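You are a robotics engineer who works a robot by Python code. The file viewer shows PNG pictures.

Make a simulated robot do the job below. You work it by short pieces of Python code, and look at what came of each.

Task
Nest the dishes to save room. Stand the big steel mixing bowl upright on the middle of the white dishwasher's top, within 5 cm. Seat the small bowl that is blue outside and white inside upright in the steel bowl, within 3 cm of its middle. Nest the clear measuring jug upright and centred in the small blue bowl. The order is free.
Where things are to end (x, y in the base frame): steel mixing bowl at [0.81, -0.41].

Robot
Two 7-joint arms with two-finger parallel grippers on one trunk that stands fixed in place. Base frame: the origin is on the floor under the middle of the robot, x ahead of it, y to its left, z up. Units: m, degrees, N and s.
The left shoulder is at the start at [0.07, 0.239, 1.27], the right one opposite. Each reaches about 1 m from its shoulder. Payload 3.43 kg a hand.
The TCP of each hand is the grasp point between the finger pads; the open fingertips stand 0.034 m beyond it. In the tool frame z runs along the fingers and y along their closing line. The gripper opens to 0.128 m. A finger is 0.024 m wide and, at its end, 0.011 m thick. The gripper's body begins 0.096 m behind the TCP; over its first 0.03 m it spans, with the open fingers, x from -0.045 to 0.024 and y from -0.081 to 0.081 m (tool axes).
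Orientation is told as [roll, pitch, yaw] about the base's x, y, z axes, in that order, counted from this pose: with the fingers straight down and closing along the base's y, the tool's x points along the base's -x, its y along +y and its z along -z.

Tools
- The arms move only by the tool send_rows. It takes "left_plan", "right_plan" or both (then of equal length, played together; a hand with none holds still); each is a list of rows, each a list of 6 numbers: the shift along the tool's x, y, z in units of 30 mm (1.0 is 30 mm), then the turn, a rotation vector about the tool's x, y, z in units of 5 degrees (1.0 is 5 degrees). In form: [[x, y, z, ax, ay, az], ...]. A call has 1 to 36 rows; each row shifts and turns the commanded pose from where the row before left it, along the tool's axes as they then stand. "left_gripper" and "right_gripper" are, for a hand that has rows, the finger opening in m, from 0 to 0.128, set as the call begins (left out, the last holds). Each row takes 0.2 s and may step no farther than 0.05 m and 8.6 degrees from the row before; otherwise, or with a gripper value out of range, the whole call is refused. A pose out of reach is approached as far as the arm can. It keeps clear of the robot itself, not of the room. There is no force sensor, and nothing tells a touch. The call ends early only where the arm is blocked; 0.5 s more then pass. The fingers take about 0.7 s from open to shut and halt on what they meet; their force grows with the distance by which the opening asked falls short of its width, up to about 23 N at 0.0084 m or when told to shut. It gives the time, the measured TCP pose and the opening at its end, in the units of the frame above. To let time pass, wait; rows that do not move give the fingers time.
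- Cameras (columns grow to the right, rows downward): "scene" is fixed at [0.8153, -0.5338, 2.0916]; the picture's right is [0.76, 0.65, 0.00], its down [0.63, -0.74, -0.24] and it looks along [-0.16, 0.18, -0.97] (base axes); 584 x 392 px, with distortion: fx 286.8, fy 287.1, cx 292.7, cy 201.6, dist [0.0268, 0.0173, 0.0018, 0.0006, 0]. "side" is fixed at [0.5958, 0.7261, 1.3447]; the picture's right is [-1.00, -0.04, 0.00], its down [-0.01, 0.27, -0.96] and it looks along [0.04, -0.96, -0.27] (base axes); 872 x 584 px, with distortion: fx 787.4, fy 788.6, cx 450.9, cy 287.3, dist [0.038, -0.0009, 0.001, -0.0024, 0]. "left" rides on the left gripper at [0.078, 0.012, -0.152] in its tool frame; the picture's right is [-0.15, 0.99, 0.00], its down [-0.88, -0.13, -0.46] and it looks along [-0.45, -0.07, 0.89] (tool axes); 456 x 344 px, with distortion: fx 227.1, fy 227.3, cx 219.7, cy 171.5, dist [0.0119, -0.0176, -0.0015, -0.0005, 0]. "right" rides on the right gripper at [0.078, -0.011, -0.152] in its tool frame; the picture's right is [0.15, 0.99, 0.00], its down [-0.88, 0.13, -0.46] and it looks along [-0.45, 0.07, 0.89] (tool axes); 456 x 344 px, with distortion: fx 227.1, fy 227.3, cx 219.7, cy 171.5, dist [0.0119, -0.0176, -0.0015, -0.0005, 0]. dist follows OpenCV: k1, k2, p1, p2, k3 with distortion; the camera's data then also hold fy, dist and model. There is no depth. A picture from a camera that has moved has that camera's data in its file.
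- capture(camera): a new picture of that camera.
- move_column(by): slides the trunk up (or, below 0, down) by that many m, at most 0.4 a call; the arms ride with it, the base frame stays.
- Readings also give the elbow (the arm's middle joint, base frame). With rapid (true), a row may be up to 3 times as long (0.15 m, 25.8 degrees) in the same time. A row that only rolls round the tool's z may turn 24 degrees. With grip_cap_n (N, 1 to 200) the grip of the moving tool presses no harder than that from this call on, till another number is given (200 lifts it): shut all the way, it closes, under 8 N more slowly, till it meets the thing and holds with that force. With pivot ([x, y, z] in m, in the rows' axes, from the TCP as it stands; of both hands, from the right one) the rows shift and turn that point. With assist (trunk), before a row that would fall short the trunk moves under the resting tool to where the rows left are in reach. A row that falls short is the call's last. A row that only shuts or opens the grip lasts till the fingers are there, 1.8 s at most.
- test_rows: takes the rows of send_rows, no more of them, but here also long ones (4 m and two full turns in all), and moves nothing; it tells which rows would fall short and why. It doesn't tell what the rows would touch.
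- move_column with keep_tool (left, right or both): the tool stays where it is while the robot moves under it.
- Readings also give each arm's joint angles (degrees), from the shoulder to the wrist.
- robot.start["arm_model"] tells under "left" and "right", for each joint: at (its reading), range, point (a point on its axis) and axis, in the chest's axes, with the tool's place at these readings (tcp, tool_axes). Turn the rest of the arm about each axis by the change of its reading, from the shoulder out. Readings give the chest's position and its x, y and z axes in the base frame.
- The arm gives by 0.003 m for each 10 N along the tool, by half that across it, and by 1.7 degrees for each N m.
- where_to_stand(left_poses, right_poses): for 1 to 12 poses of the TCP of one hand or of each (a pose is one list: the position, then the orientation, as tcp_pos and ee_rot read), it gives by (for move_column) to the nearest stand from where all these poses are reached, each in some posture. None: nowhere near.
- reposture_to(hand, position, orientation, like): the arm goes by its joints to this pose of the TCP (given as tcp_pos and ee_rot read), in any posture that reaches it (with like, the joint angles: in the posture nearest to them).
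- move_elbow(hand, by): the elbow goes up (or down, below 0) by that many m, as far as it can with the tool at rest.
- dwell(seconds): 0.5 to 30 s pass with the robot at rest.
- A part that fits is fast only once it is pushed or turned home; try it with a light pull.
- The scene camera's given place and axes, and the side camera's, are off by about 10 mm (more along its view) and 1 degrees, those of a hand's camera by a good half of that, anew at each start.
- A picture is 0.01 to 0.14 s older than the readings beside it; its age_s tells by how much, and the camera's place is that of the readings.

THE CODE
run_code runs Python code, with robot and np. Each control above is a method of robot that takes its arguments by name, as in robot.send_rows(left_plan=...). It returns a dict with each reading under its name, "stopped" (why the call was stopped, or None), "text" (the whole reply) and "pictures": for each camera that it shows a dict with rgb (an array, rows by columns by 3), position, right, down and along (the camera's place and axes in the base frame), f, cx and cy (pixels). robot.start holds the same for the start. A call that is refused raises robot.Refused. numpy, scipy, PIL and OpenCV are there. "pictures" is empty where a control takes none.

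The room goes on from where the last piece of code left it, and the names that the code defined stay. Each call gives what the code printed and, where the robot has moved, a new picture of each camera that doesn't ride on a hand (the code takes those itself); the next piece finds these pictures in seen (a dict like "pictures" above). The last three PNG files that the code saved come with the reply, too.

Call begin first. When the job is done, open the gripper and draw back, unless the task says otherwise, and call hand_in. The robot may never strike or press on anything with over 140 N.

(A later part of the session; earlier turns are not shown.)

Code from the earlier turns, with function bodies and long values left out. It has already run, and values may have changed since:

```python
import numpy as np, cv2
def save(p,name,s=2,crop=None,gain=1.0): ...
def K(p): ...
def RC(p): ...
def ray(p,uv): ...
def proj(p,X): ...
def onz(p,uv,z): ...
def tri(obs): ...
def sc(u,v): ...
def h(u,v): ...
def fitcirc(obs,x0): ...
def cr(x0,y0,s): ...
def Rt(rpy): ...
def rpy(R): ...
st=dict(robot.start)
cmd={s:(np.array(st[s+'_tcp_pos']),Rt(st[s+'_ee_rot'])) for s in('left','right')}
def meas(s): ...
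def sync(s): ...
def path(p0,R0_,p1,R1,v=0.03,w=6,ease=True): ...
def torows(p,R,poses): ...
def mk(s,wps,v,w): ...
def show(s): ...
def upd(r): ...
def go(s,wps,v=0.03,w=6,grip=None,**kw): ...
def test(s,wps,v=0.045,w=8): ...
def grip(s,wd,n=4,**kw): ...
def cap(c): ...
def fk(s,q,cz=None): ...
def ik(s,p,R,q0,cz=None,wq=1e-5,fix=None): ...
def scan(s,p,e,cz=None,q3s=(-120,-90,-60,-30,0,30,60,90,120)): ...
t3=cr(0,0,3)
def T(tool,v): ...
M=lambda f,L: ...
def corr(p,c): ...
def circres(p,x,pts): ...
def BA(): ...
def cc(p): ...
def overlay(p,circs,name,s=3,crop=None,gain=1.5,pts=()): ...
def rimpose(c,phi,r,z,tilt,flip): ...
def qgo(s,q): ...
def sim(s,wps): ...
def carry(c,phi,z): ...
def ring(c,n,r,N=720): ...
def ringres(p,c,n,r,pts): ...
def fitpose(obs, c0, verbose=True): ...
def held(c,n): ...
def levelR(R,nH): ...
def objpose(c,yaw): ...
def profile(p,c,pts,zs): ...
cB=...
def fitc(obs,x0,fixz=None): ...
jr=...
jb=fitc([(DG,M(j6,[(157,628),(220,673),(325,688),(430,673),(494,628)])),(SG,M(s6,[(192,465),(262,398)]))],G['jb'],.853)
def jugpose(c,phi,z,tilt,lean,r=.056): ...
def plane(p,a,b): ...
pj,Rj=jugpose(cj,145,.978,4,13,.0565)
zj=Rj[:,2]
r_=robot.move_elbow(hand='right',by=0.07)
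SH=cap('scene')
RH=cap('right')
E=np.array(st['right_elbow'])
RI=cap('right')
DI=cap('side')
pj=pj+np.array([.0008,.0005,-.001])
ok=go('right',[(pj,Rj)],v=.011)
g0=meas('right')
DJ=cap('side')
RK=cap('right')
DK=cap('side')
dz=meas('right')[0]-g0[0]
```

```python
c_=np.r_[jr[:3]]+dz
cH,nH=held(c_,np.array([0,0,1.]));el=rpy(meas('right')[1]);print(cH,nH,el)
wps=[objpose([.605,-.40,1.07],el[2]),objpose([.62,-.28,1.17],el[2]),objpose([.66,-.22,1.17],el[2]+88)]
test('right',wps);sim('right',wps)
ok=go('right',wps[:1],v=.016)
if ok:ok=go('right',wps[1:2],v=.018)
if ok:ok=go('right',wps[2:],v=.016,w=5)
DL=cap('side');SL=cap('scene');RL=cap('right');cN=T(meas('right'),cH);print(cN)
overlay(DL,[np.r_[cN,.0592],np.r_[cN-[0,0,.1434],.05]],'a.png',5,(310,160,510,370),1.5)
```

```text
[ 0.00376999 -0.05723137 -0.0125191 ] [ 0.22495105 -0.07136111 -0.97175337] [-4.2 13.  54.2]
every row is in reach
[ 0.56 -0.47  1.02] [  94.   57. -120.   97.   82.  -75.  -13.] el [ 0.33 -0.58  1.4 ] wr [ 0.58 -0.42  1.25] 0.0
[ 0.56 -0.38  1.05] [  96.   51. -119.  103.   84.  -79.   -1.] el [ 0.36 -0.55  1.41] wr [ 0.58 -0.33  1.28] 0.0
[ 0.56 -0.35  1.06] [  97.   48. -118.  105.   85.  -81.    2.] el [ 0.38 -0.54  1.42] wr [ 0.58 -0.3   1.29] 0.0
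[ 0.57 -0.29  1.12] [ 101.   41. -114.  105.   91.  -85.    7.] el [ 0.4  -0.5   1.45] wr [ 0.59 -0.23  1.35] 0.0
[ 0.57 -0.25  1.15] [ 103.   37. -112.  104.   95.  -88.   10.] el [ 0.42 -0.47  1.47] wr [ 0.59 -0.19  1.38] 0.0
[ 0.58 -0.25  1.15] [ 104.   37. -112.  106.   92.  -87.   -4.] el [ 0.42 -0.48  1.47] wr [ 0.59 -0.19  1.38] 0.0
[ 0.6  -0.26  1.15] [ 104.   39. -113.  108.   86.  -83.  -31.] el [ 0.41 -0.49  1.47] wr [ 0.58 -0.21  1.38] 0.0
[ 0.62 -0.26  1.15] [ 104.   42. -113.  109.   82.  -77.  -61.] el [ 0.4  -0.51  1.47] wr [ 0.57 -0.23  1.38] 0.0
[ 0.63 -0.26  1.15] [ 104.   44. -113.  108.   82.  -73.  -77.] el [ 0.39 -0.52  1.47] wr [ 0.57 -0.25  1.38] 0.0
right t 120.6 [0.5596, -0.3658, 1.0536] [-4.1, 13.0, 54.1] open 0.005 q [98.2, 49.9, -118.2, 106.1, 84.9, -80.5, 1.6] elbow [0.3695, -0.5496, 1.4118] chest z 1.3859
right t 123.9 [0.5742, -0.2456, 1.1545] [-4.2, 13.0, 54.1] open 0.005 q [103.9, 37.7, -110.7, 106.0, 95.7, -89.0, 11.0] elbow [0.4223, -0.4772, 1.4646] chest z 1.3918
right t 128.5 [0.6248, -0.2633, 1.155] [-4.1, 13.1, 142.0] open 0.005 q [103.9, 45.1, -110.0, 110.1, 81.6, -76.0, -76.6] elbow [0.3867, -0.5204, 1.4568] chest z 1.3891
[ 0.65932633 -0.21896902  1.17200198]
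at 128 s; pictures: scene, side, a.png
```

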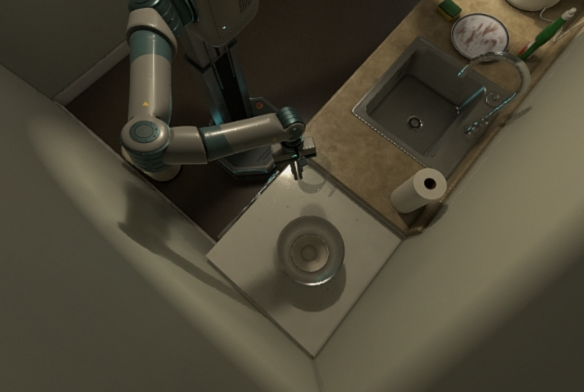

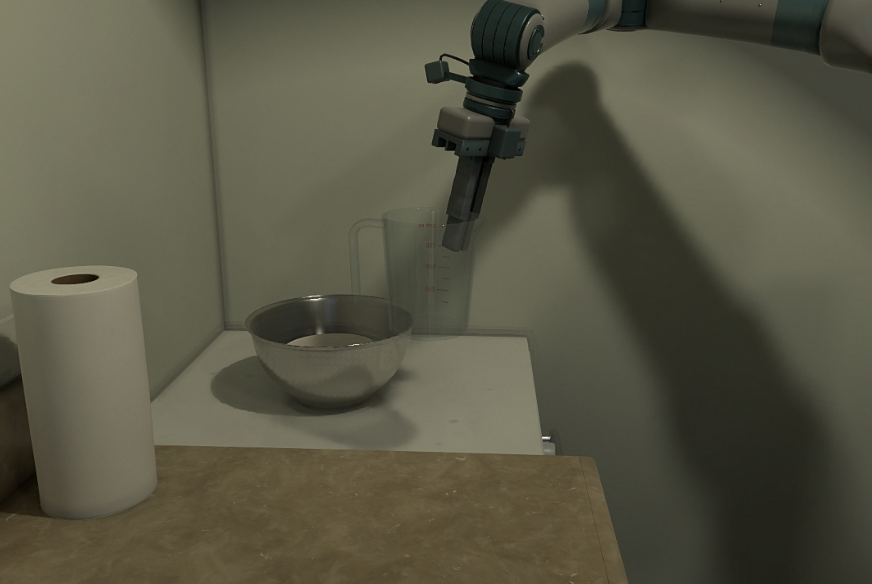

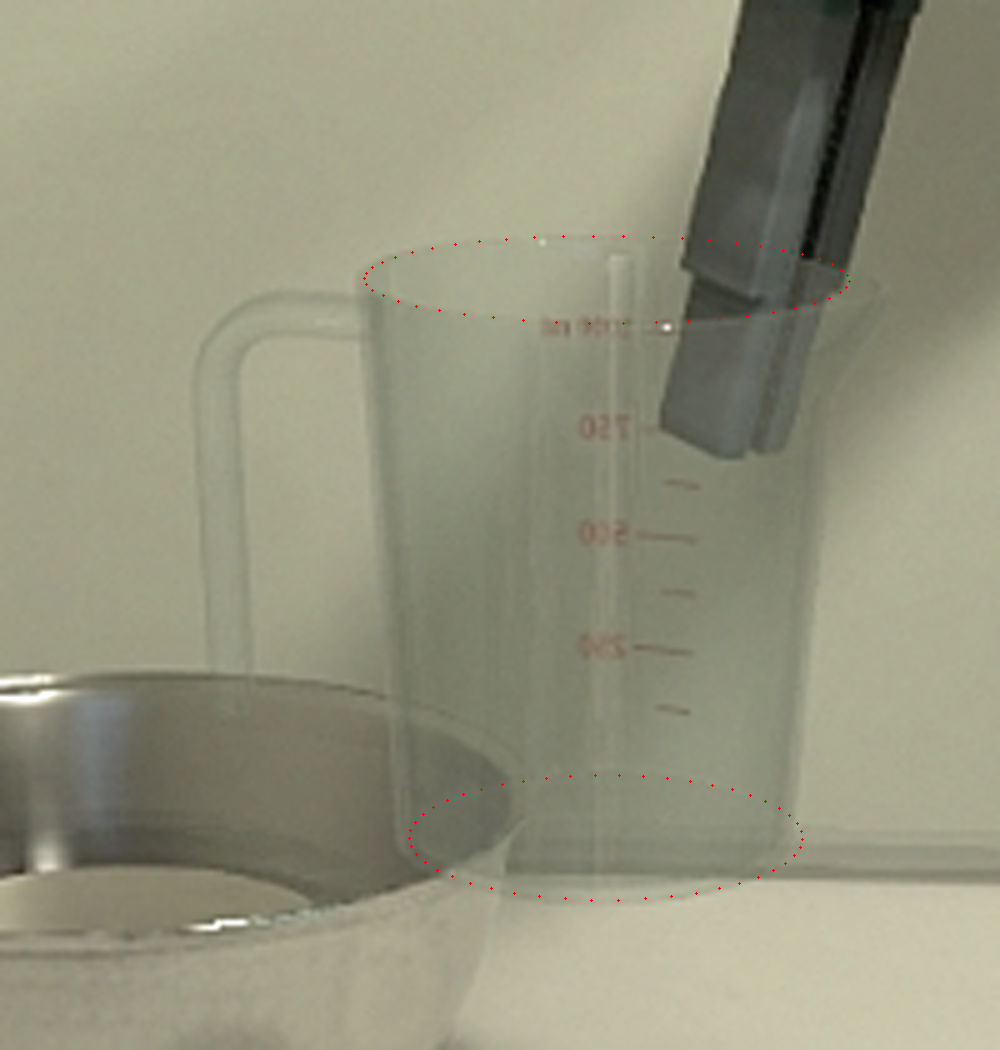

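```python
k5=cr(310,160,5)
c_,n_=fitpose([(DL,0,.0595,M(k5,[(355,278),(420,247),(540,236),(660,238),(430,313),(550,325),(667,328)])),
 (DL,-.143,.050,M(k5,[(398,838),(500,893),(600,905),(700,893),(795,838)])),
 (RL,0,.0595,M(t3,[(135,420),(175,275),(380,155),(560,210),(660,320),(693,420),(175,570),(270,670)])),
 (RL,-.143,.050,M(t3,[(432,400),(460,470),(550,525)]))],cN)
cH2,nH2=held(c_,n_);print(cH,cH2,nH,nH2)
cH,nH=cH2,nH2;el=rpy(levelR(meas('right')[1],nH));print(el)
cg=np.array([.605,-.265]);yw=160
wps=[objpose([cg[0],cg[1],1.12],yw),objpose([cg[0],cg[1],1.01],yw)]
test('right',wps);sim('right',wps)
```

```text
centre [ 0.6607 -0.2201  1.1706] n [-0.009  0.018  1.   ] tilt 1.1 res [-0.6 -0.5 -0.1  0.   0.8  1.3  0.8 -0.5 -0.  -0.6 -0.1 -0.5  0.8  1.1
 -0.4 -0.1  0.3  1.5 -0.3  0.6 -0.6  0.8 -0.1 -0.   0. ]
[ 0.00376999 -0.05723137 -0.0125191 ] [ 0.00517481 -0.057065   -0.01075546] [ 0.22495105 -0.07136111 -0.97175337] [ 0.20939859 -0.07840763 -0.97468173]
[ -4.59921766  12.08711046 141.89114894]
every row is in reach
[ 0.6  -0.29  1.13] [ 102.   51. -112.  113.   79.  -72.  -88.] el [ 0.36 -0.55  1.44] wr [ 0.55 -0.28  1.36] 0.0
[ 0.58 -0.32  1.1 ] [ 100.   56. -113.  115.   77.  -68.  -98.] el [ 0.33 -0.58  1.43] wr [ 0.53 -0.32  1.33] 0.0
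[ 0.58 -0.32  1.05] [  95.   55. -115.  113.   72.  -63.  -97.] el [ 0.34 -0.57  1.4 ] wr [ 0.53 -0.32  1.28] 0.0
[ 0.58 -0.32  0.99] [  89.   53. -117.  110.   67.  -59.  -95.] el [ 0.35 -0.56  1.37] wr [ 0.53 -0.32  1.22] 0.0
at 128 s; pictures: scene, side
```

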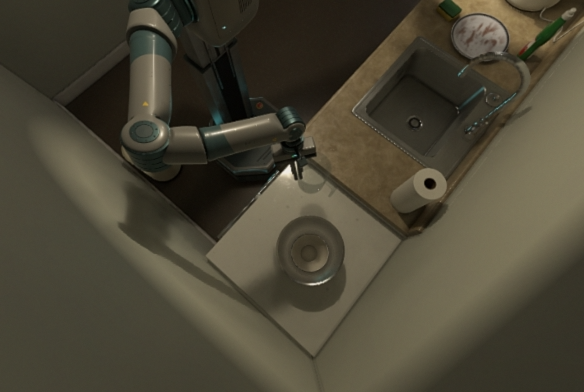

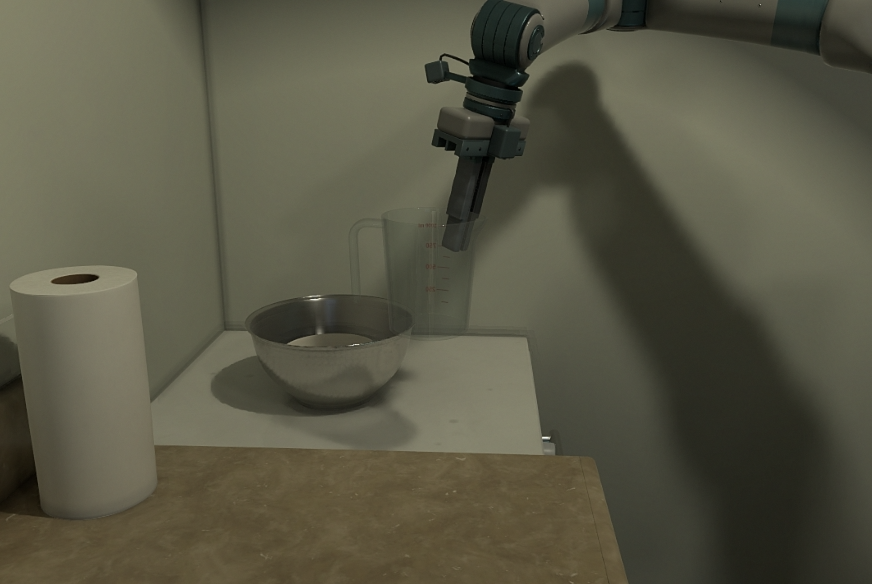

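```python
ok=go('right',wps,v=.016,w=4)
for z in(1.0,.996,.993,.991):
    z0=T(meas('right'),cH)[2]
    go('right',[objpose([cg[0],cg[1],z],yw)],v=.004);print(z,T(meas('right'),cH).round(4))
    if T(meas('right'),cH)[2]-z>.0037 or abs(st['right_ee_rot'][0]-el[0])>.45:break
DM=cap('side');cN=T(meas('right'),cH)
overlay(DM,[np.r_[cN,.0592],np.r_[cN[:2],.853,.05]],'a.png',5,(370,260,570,460),1.5)
```

```text
right t 132.2 [0.5835, -0.3174, 0.9966] [-4.6, 12.0, 159.9] open 0.005 q [90.7, 53.0, -118.0, 111.4, 66.4, -58.4, -93.3] elbow [0.3501, -0.5619, 1.3795] chest z 1.3906
right t 133.6 [0.5828, -0.3152, 0.9842] [-4.6, 12.0, 159.8] open 0.005 q [89.5, 52.7, -118.1, 110.7, 65.5, -57.5, -93.0] elbow [0.3515, -0.5643, 1.372] chest z 1.3906
1.0 [ 0.6039 -0.2633  1.0002]
right t 134.7 [0.5835, -0.3156, 0.9816] [-4.6, 12.0, 159.9] open 0.005 q [89.1, 52.5, -118.2, 110.5, 65.1, -57.3, -92.8] elbow [0.3539, -0.5626, 1.3703] chest z 1.3906
0.996 [ 0.6045 -0.2636  0.9976]
right t 135.6 [0.5827, -0.3158, 0.9799] [-4.6, 12.0, 159.9] open 0.005 q [88.7, 52.4, -118.2, 110.3, 64.7, -57.1, -92.6] elbow [0.3544, -0.5616, 1.3683] chest z 1.3906
0.993 [ 0.6037 -0.2638  0.9959]
right t 136.1 [0.5824, -0.3156, 0.9795] [-4.6, 12.3, 159.9] open 0.005 q [88.6, 52.4, -118.2, 110.4, 64.4, -57.1, -92.3] elbow [0.3544, -0.5616, 1.3683] chest z 1.3907
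0.991 [ 0.6033 -0.2636  0.9955]
at 136 s; pictures: scene, side, a.png
```

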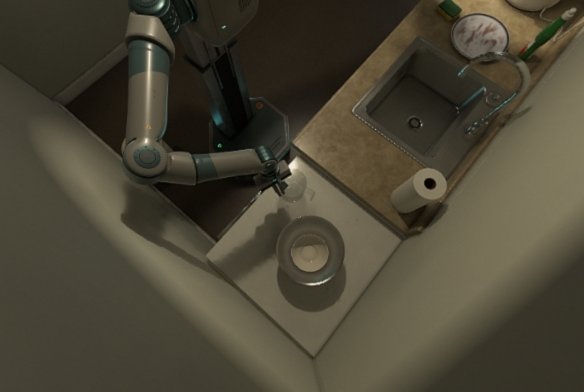

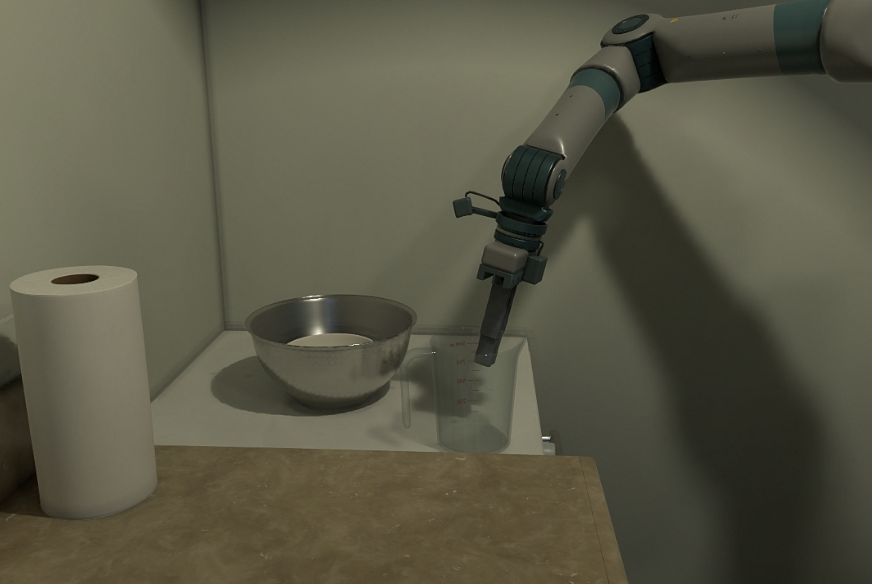

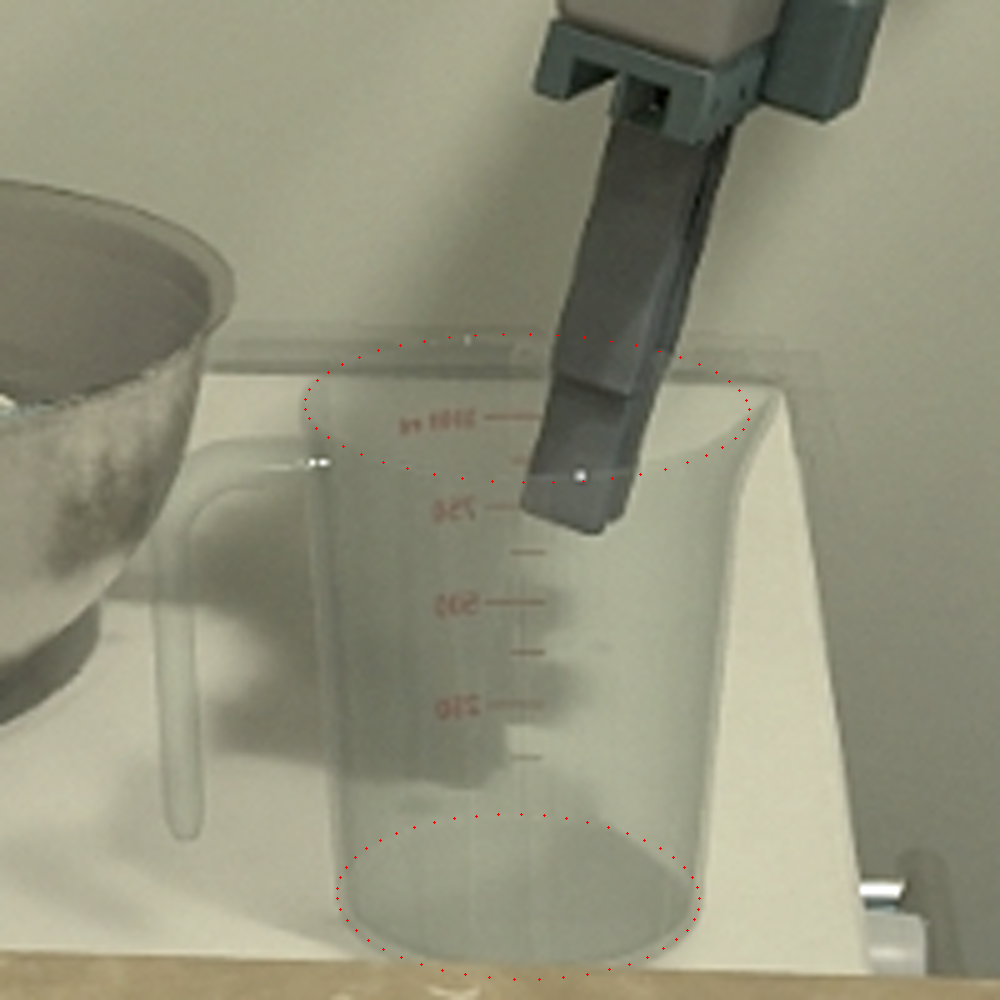

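```python
go('right',[objpose([cg[0],cg[1],.9935],yw)],v=.004)
grip('right',0.012,4);grip('right',0.04,3)
p,R=cmd['right']
ok=go('right',[(p-0.10*R[:,2],None)],v=.014)
cj=cN[:2].copy()
pj,Rj=jugpose(cj,85,.976,4,0,.056);zj=Rj[:,2]
wps=[(np.r_[cj+[-.03,.02],1.09],[-4,0,80]),(pj-.10*zj,Rj)]
test('right',wps+[(pj,Rj)])
if ok:ok=go('right',wps,v=.02,w=7,grip=.05)
RN=cap('right');DN=cap('side');SN=cap('scene')
gs=[np.r_[cj,.9963,.0595],np.r_[cj,.85,.041]]
overlay(RN,gs,'a.png',3,None,1.8,[pj])
overlay(DN,gs,'b.png',5,(370,260,570,460),1.5)
```

```text
right t 136.7 [0.5827, -0.3162, 0.9797] [-4.7, 12.0, 159.9] open 0.005 q [88.7, 52.4, -118.2, 110.3, 64.8, -57.1, -92.7] elbow [0.3544, -0.5616, 1.3683] chest z 1.3905
right t 137.8 [0.5827, -0.3161, 0.9799] [-4.6, 11.9, 159.9] open 0.012 q [88.8, 52.4, -118.1, 110.3, 65.0, -57.2, -92.8] elbow [0.3528, -0.5589, 1.3701] chest z 1.3906
right t 139.0 [0.5835, -0.3159, 0.9808] [-4.6, 11.9, 159.8] open 0.0402 q [88.7, 52.3, -118.1, 110.2, 65.1, -57.2, -92.8] elbow [0.3528, -0.5589, 1.3701] chest z 1.3906
right t 141.6 [0.5611, -0.3155, 1.0753] [-4.6, 11.9, 159.9] open 0.0402 q [97.8, 57.3, -114.4, 119.5, 72.5, -66.5, -94.0] elbow [0.3236, -0.584, 1.4131] chest z 1.3906
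every row is in reach
right t 148.3 [0.6088, -0.1996, 1.0765] [-4.0, 0.2, -5.2] open 0.0501 q [92.3, 35.9, -104.6, 100.5, 88.0, -80.3, 69.9] elbow [0.4369, -0.4671, 1.3936] chest z 1.3865
at 148 s; pictures: scene, side, a.png, b.png
```

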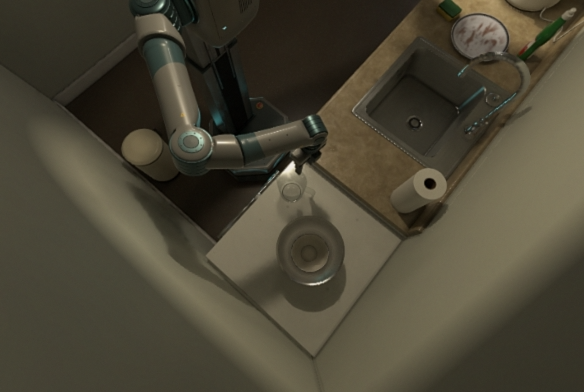

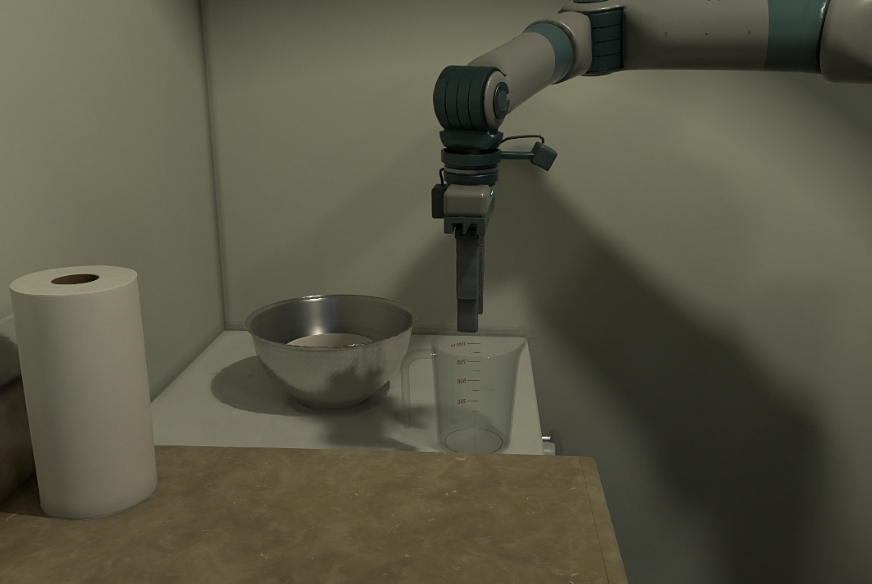

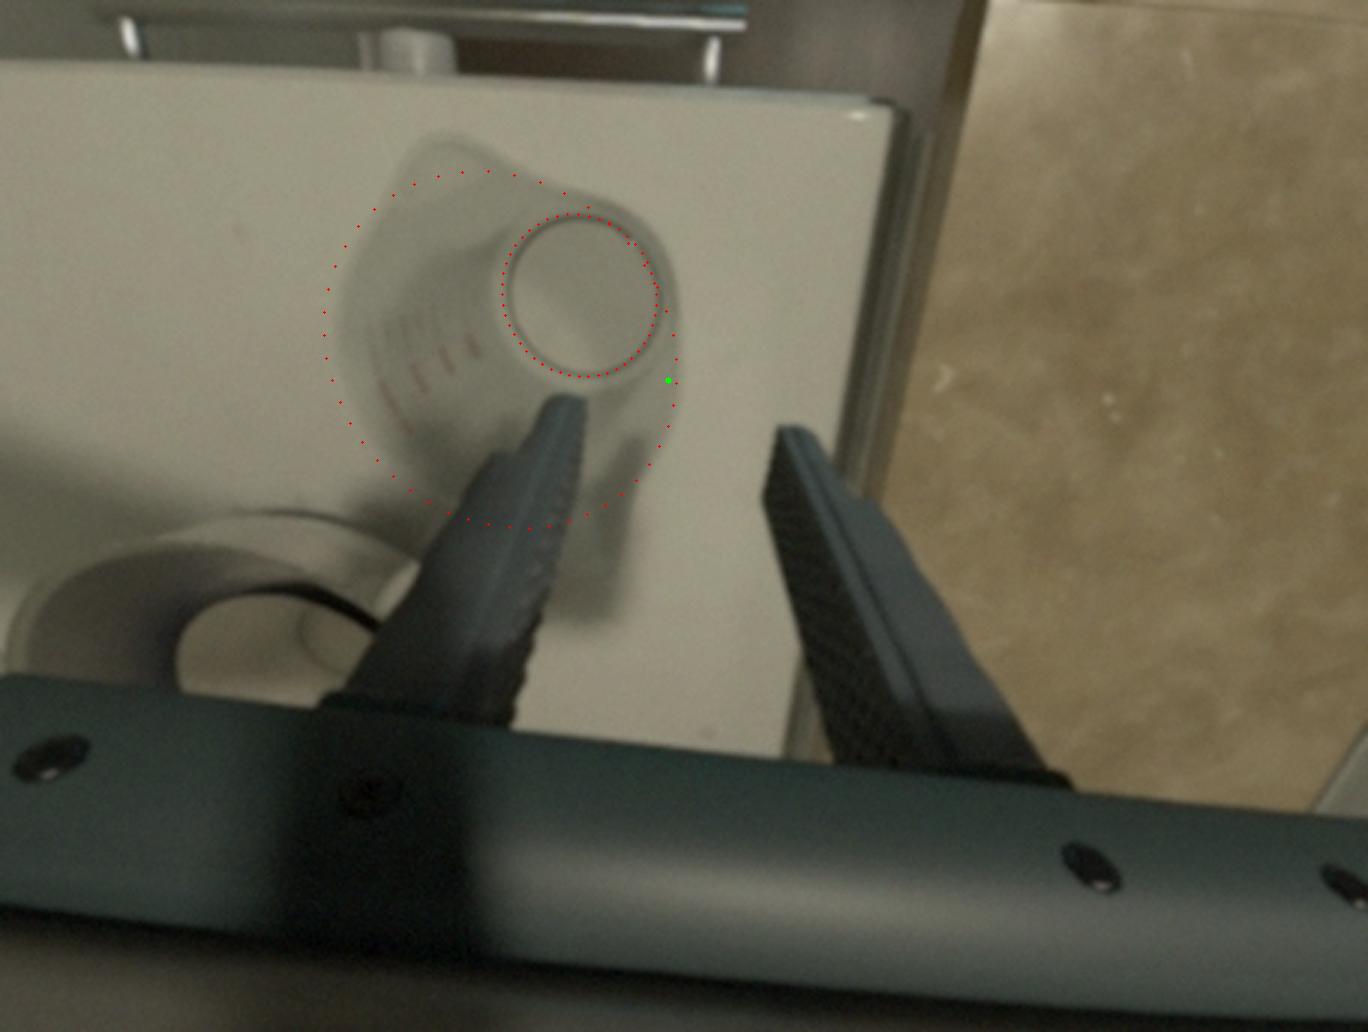

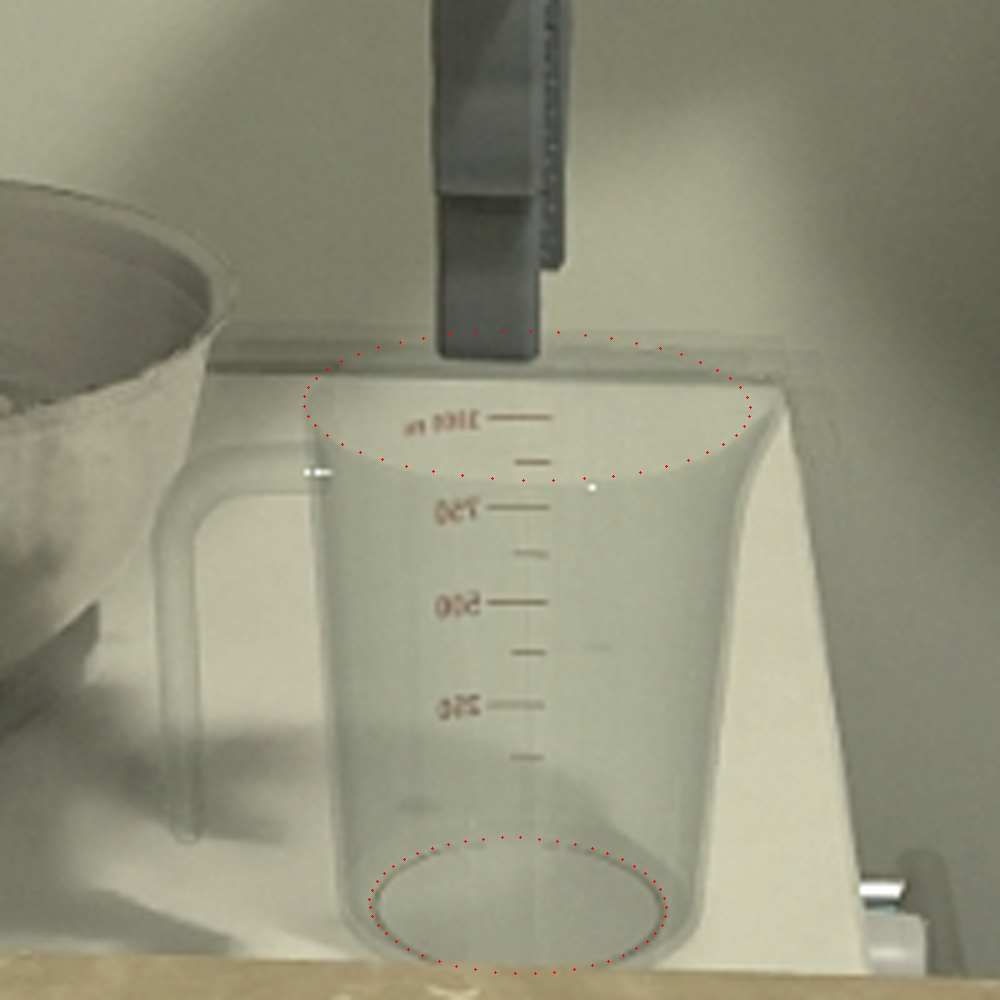

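```python
cj=cj+[0,.002]
pj,Rj=jugpose(cj,85,.975,4,0,.056)
ok=go('right',[(pj,Rj)],v=.012)
grip('right',0.016,3);grip('right',0.0,5)
cH,nH=held(np.r_[cj,.996],np.array([0,0,1.]));el=rpy(meas('right')[1]);print(cH,nH,el)
wps=[objpose([cj[0],cj[1],1.16],el[2]),objpose([.67,-.27,1.16],100)]
test('right',wps+[objpose([.832,-.419,1.16],100),objpose([.832,-.419,1.02],100)])
ok=go('right',wps[:1],v=.014)
if ok:ok=go('right',wps[1:],v=.016,w=5)
DO=cap('side');RO=cap('right');cN=T(meas('right'),cH);print(cN)
gs=[np.r_[cN,.0595],np.r_[cN-[0,0,.143],.05]]
overlay(DO,gs,'a.png',5,(330,160,530,370),1.5)
overlay(RO,gs,'b.png',3,None,1.8)
```

```text
right t 150.9 [0.6077, -0.2047, 0.9764] [-4.0, 0.2, -5.2] open 0.0501 q [83.0, 34.4, -107.2, 95.5, 80.3, -73.3, 69.1] elbow [0.4349, -0.457, 1.3355] chest z 1.3899
right t 151.9 [0.608, -0.2045, 0.9765] [-4.1, 0.3, -5.2] open 0.0159 q [83.0, 34.3, -107.2, 95.4, 80.3, -73.4, 69.1] elbow [0.4373, -0.4556, 1.3333] chest z 1.3899
right t 153.3 [0.6074, -0.205, 0.9768] [-3.8, 0.0, -5.1] open 0.0052 q [83.0, 34.7, -107.1, 95.8, 80.1, -73.1, 69.2] elbow [0.4361, -0.4567, 1.3359] chest z 1.3899
[-0.00098755 -0.05789545 -0.01539689] [ 4.33680869e-19 -6.62739004e-02 -9.97801468e-01] [-3.8  0.  -5.1]
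every row is in reach
right t 156.5 [0.605, -0.2031, 1.1418] [-4.0, 0.0, -5.1] open 0.0052 q [98.2, 37.3, -102.9, 102.5, 93.2, -84.5, 69.5] elbow [0.427, -0.4754, 1.4299] chest z 1.3839
right t 161.9 [0.6137, -0.2799, 1.1424] [-3.8, 0.1, 99.8] open 0.0052 q [96.7, 48.4, -100.7, 104.4, 90.0, -80.7, -44.1] elbow [0.3778, -0.539, 1.4185] chest z 1.3856
[ 0.66944589 -0.26923483  1.16159825]
at 162 s; pictures: scene, side, a.png, b.png
```

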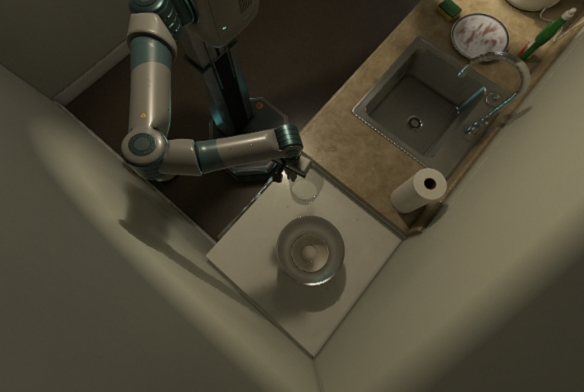

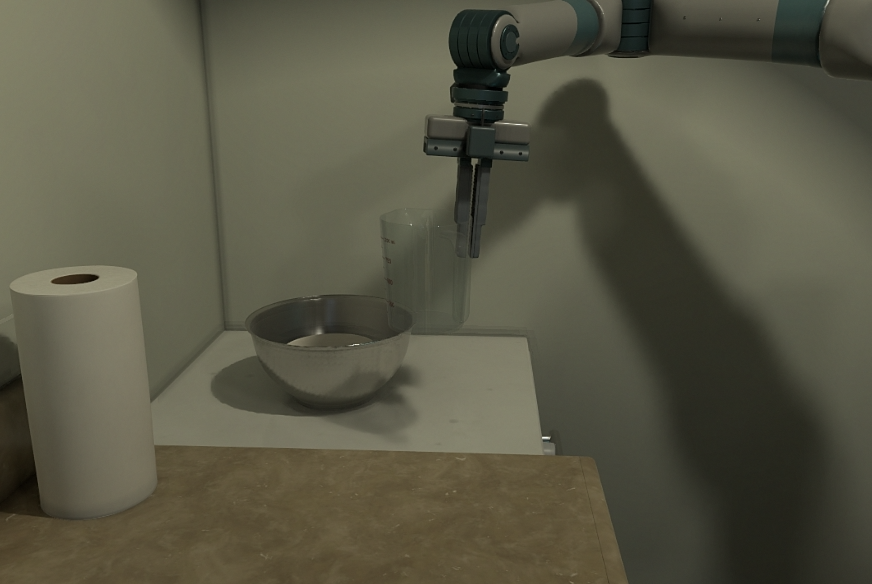

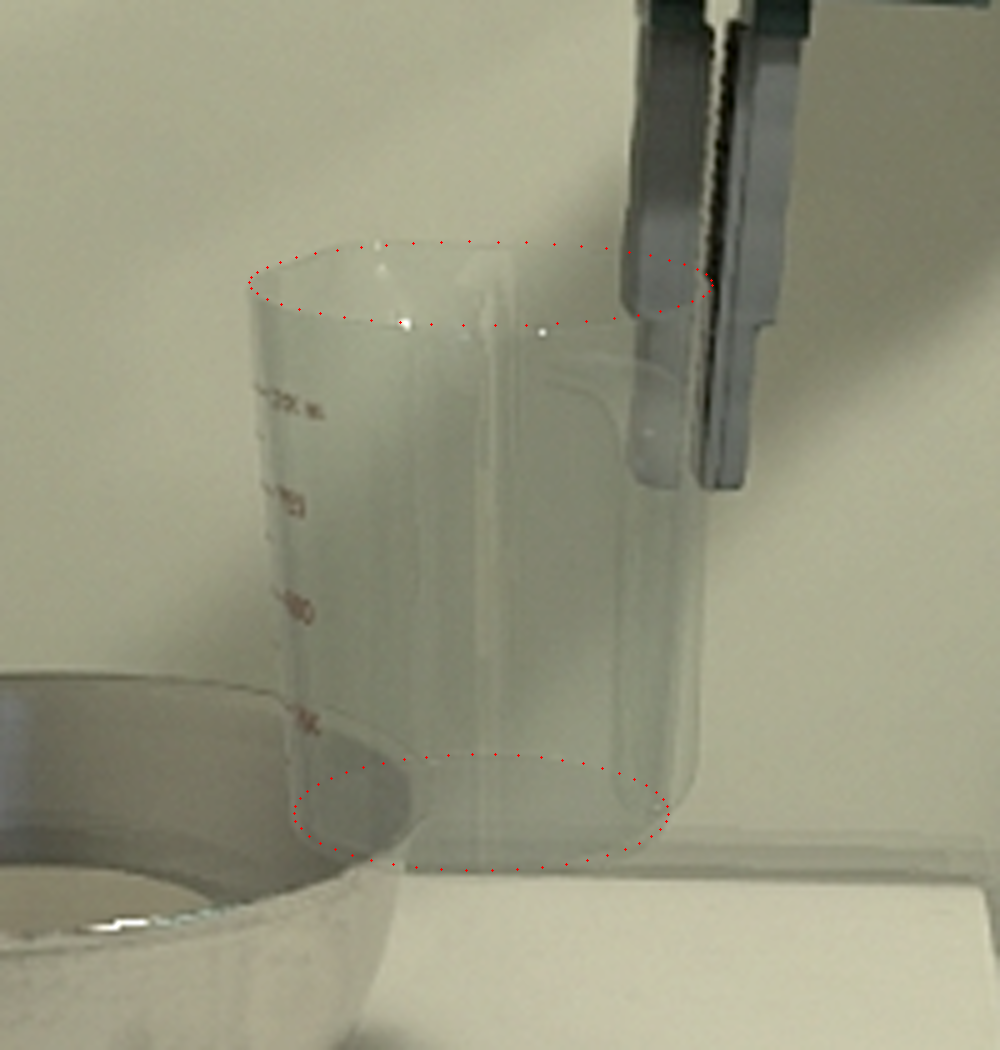

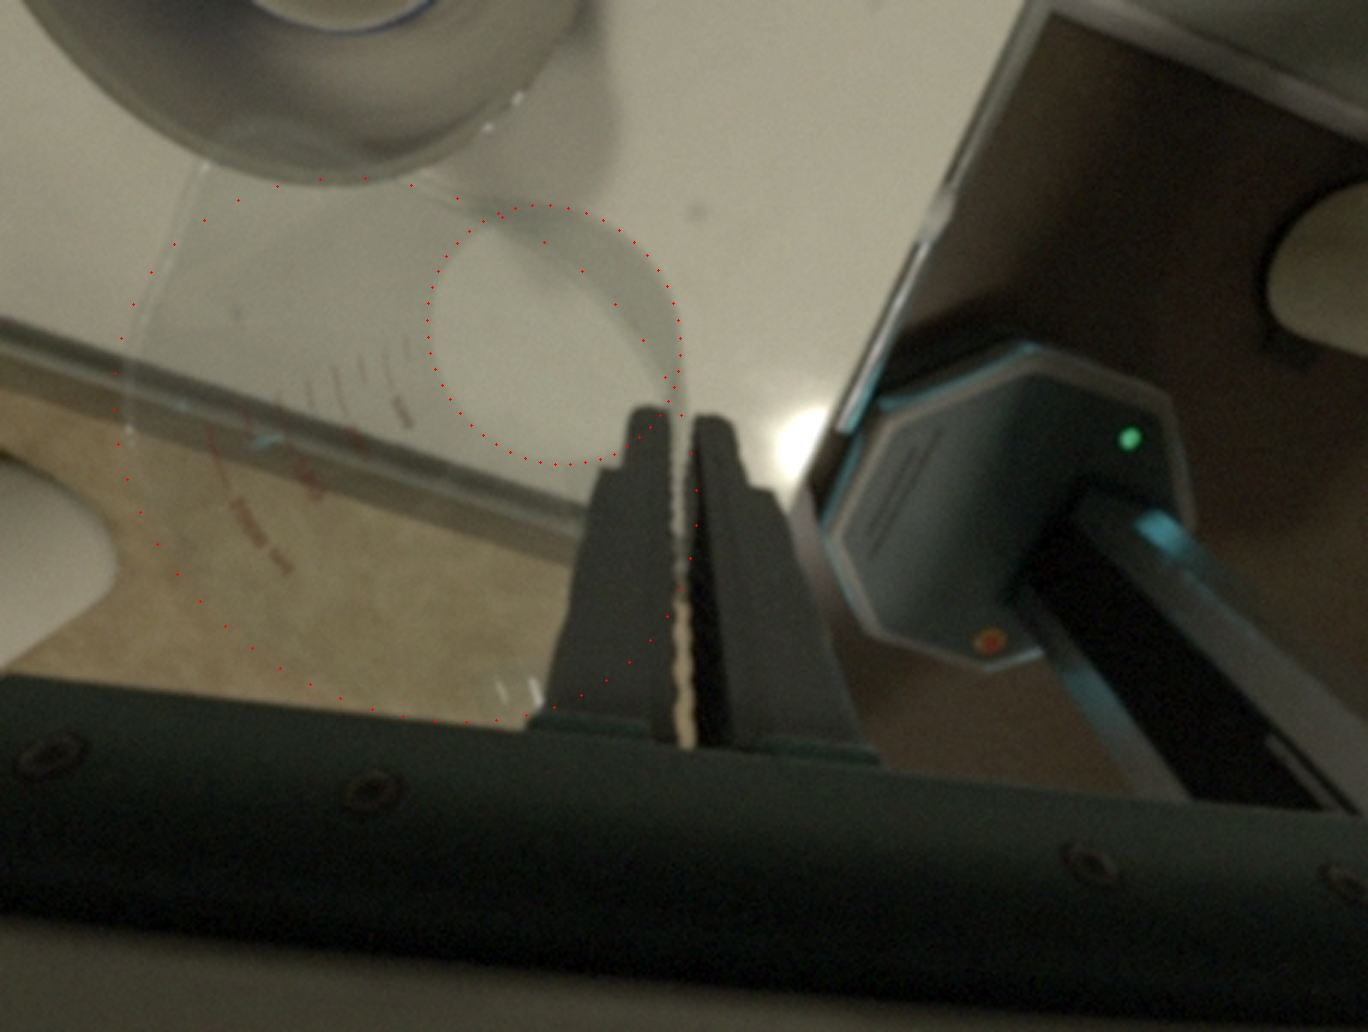

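```python
cT=cB[:2].copy();yw=100
ok=go('right',[objpose([cT[0],cT[1],1.16],yw)],v=.016)
RP0=cap('right')
if ok:ok=go('right',[objpose([cT[0],cT[1],1.055],yw)],v=.012)
DP=cap('side');RP=cap('right');SP=cap('scene');cN=T(meas('right'),cH);print(cN)
gs=[np.r_[cN-[0,0,.143],.05],np.r_[cB,.0741]]
overlay(DP,gs+[np.r_[cN,.0595]],'a.png',4,(220,200,480,430),1.5)
overlay(RP,gs,'b.png',4,(40,10,300,250),1.8)
overlay(SP,gs+[np.r_[cN,.0595]],'c.png',9,(265,200,365,300),1.6)
```

```text
right t 165.9 [0.7761, -0.4281, 1.1422] [-4.1, 0.2, 100.0] open 0.0052 q [94.0, 39.5, -100.2, 55.0, 96.4, -81.2, -85.0] elbow [0.4223, -0.4865, 1.4048] chest z 1.3851
right t 168.6 [0.7761, -0.4285, 1.0385] [-4.1, 0.2, 100.0] open 0.0052 q [84.7, 37.8, -99.4, 51.4, 94.2, -73.3, -86.4] elbow [0.4267, -0.4776, 1.3454] chest z 1.3851
[ 0.83170255 -0.41762388  1.0579933 ]
at 169 s; pictures: scene, side, a.png, b.png, c.png
```

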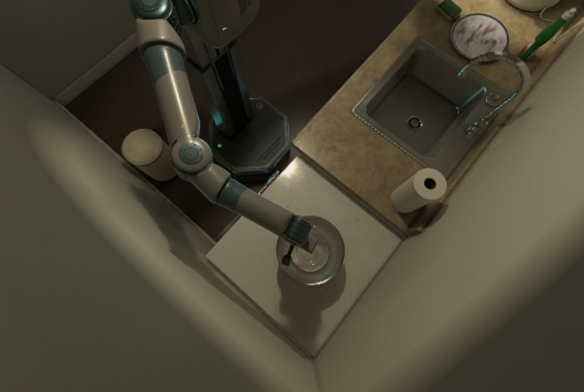

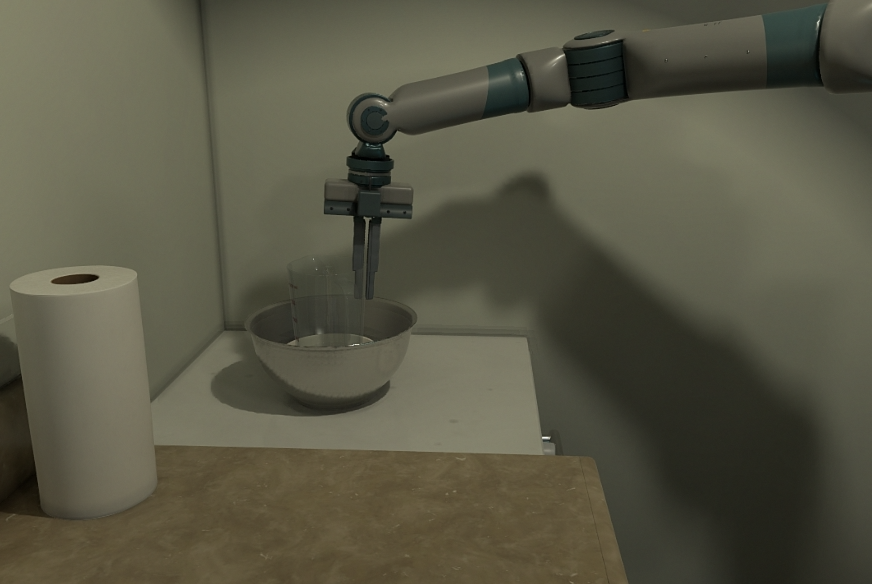

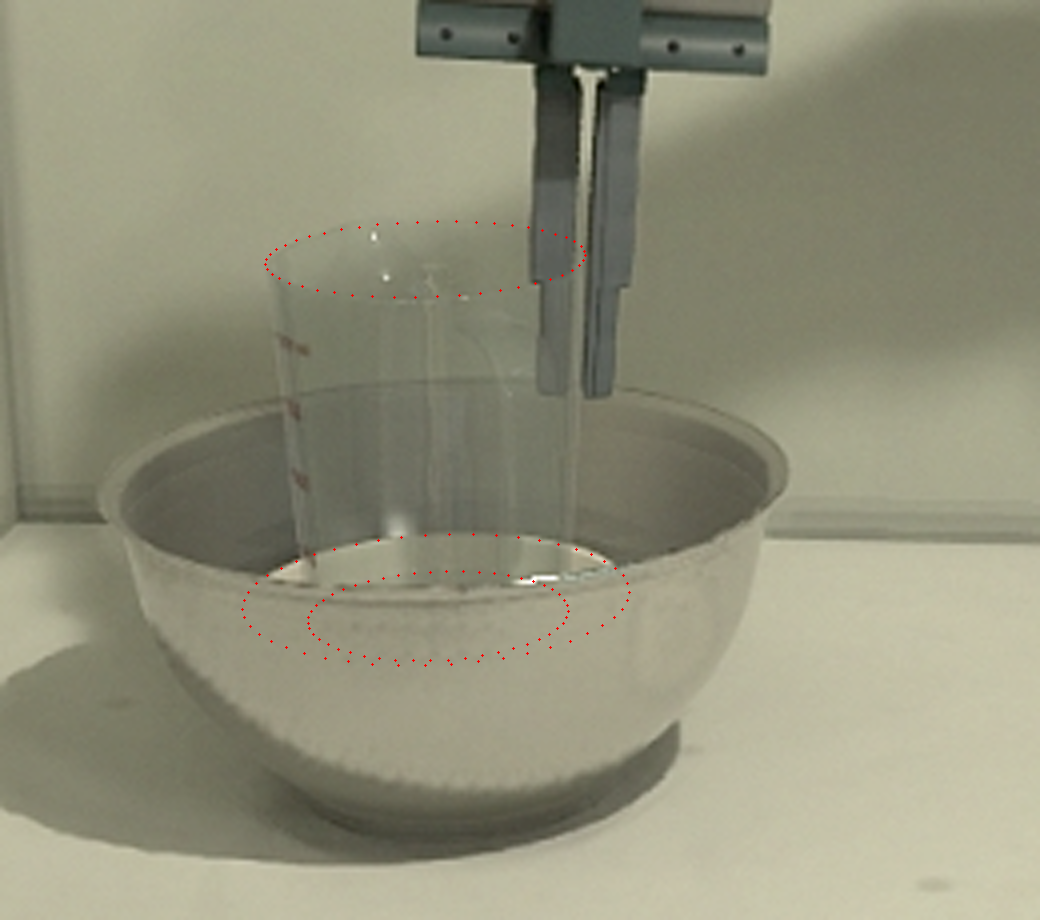

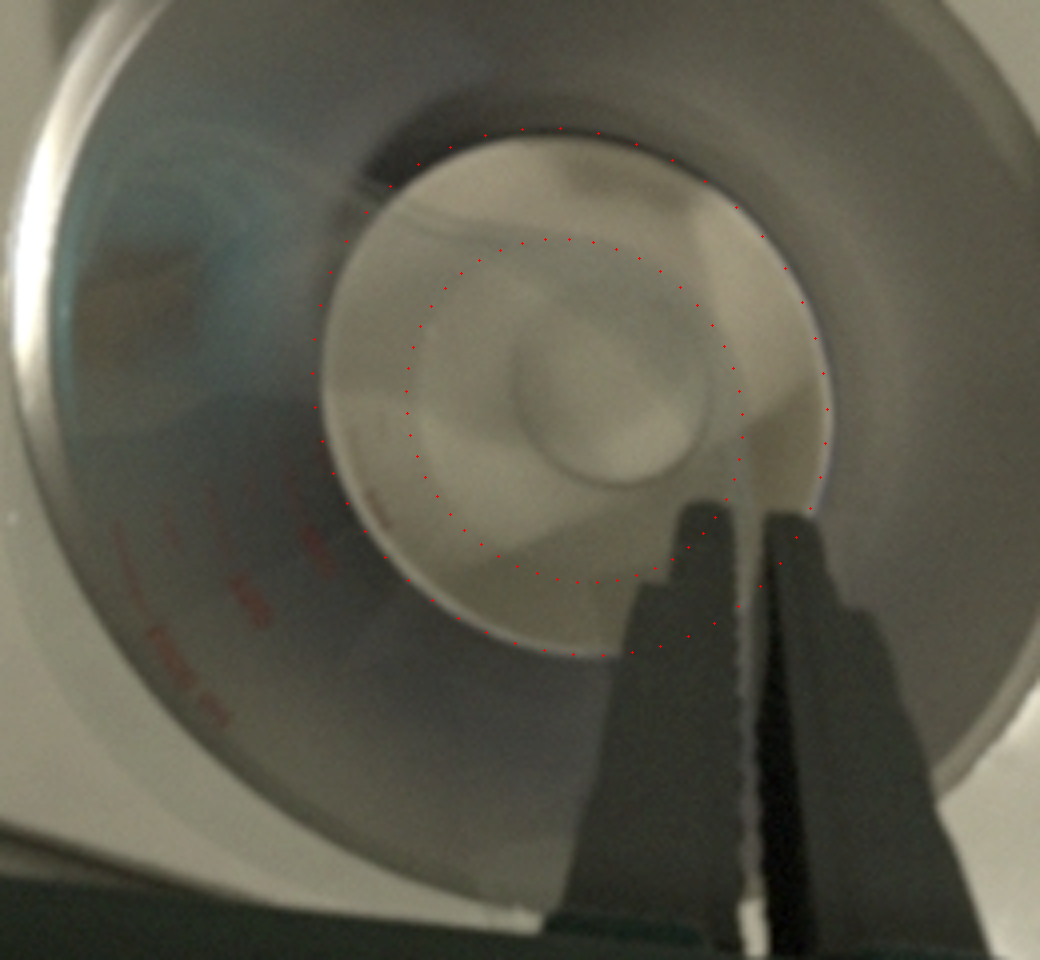

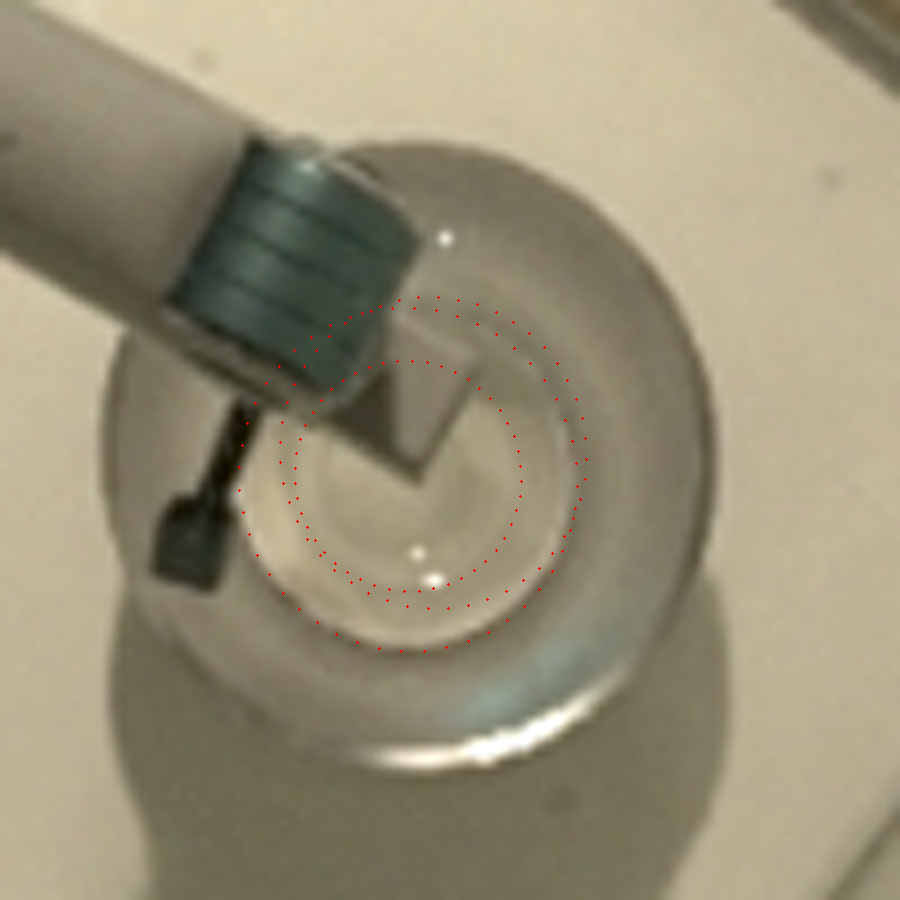

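```python
cT=cB[:2]+[-.0015,.0005]
go('right',[objpose([cT[0],cT[1],1.036],yw)],v=.006)
q_prev=np.array(st['right_joint angles'])
for z in np.arange(1.033,1.014,-.003):
    go('right',[objpose([cT[0],cT[1],z],yw)],v=.004);lag=T(meas('right'),cH)[2]-z;print(round(z,4),T(meas('right'),cH).round(4),round(lag,4))
    if lag>.0042 or abs(st['right_ee_rot'][0]-el[0])>.55 or abs(st['right_ee_rot'][1]-el[1])>.55:break
DQ=cap('side');RQ=cap('right');cN=T(meas('right'),cH);print(cN)
gs=[np.r_[cN-[0,0,.143],.05],np.r_[cB,.0741]]
overlay(DQ,gs+[np.r_[cN,.0595]],'a.png',4,(220,200,480,430),1.5)
overlay(RQ,gs,'b.png',4,(40,10,300,250),1.8)
```

```text
right t 170.2 [0.7747, -0.4279, 1.0201] [-4.1, 0.2, 100.0] open 0.0052 q [83.1, 37.5, -99.1, 50.9, 93.7, -71.9, -86.5] elbow [0.4246, -0.4748, 1.3375] chest z 1.3851
right t 171.0 [0.7744, -0.4284, 1.016] [-4.1, 0.2, 100.0] open 0.0052 q [82.7, 37.2, -99.0, 50.3, 93.7, -71.7, -86.9] elbow [0.4265, -0.4726, 1.3339] chest z 1.3851
1.033 [ 0.83   -0.4175  1.0355] 0.0025
right t 171.7 [0.7741, -0.4274, 1.0132] [-4.1, 0.2, 100.0] open 0.0052 q [82.5, 37.2, -99.0, 50.2, 93.7, -71.5, -86.9] elbow [0.4276, -0.4728, 1.3336] chest z 1.3851
1.03 [ 0.8297 -0.4165  1.0327] 0.0027
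right t 172.4 [0.7746, -0.4284, 1.0105] [-4.1, 0.2, 100.0] open 0.0052 q [82.2, 37.0, -98.9, 50.0, 93.6, -71.3, -86.9] elbow [0.4264, -0.4701, 1.3331] chest z 1.3851
1.027 [ 0.8302 -0.4175  1.03  ] 0.003
right t 172.9 [0.7757, -0.4272, 1.0083] [-4.1, 0.2, 100.0] open 0.0052 q [81.9, 36.9, -98.9, 49.8, 93.6, -71.1, -87.0] elbow [0.4291, -0.4709, 1.3275] chest z 1.3851
1.024 [ 0.8313 -0.4163  1.0278] 0.0038
right t 173.5 [0.7745, -0.4274, 1.0041] [-4.1, 0.2, 100.0] open 0.0052 q [81.7, 36.8, -98.8, 49.4, 93.6, -70.9, -87.3] elbow [0.4306, -0.4721, 1.3315] chest z 1.3851
1.021 [ 0.8301 -0.4165  1.0236] 0.0026
right t 174.0 [0.7747, -0.4291, 1.0019] [-4.2, 0.2, 99.9] open 0.0052 q [81.4, 36.7, -98.7, 49.1, 93.4, -70.6, -87.4] elbow [0.4281, -0.4683, 1.3251] chest z 1.3851
1.018 [ 0.8303 -0.4183  1.0215] 0.0035
right t 174.4 [0.7742, -0.429, 1.0015] [-4.6, 0.3, 99.7] open 0.0052 q [81.3, 36.8, -98.6, 49.4, 93.2, -70.2, -87.1] elbow [0.4267, -0.4704, 1.3267] chest z 1.3858
1.015 [ 0.8297 -0.4184  1.0215] 0.0065
[ 0.82968274 -0.41840811  1.02148501]
at 174 s; pictures: scene, side, a.png, b.png
```

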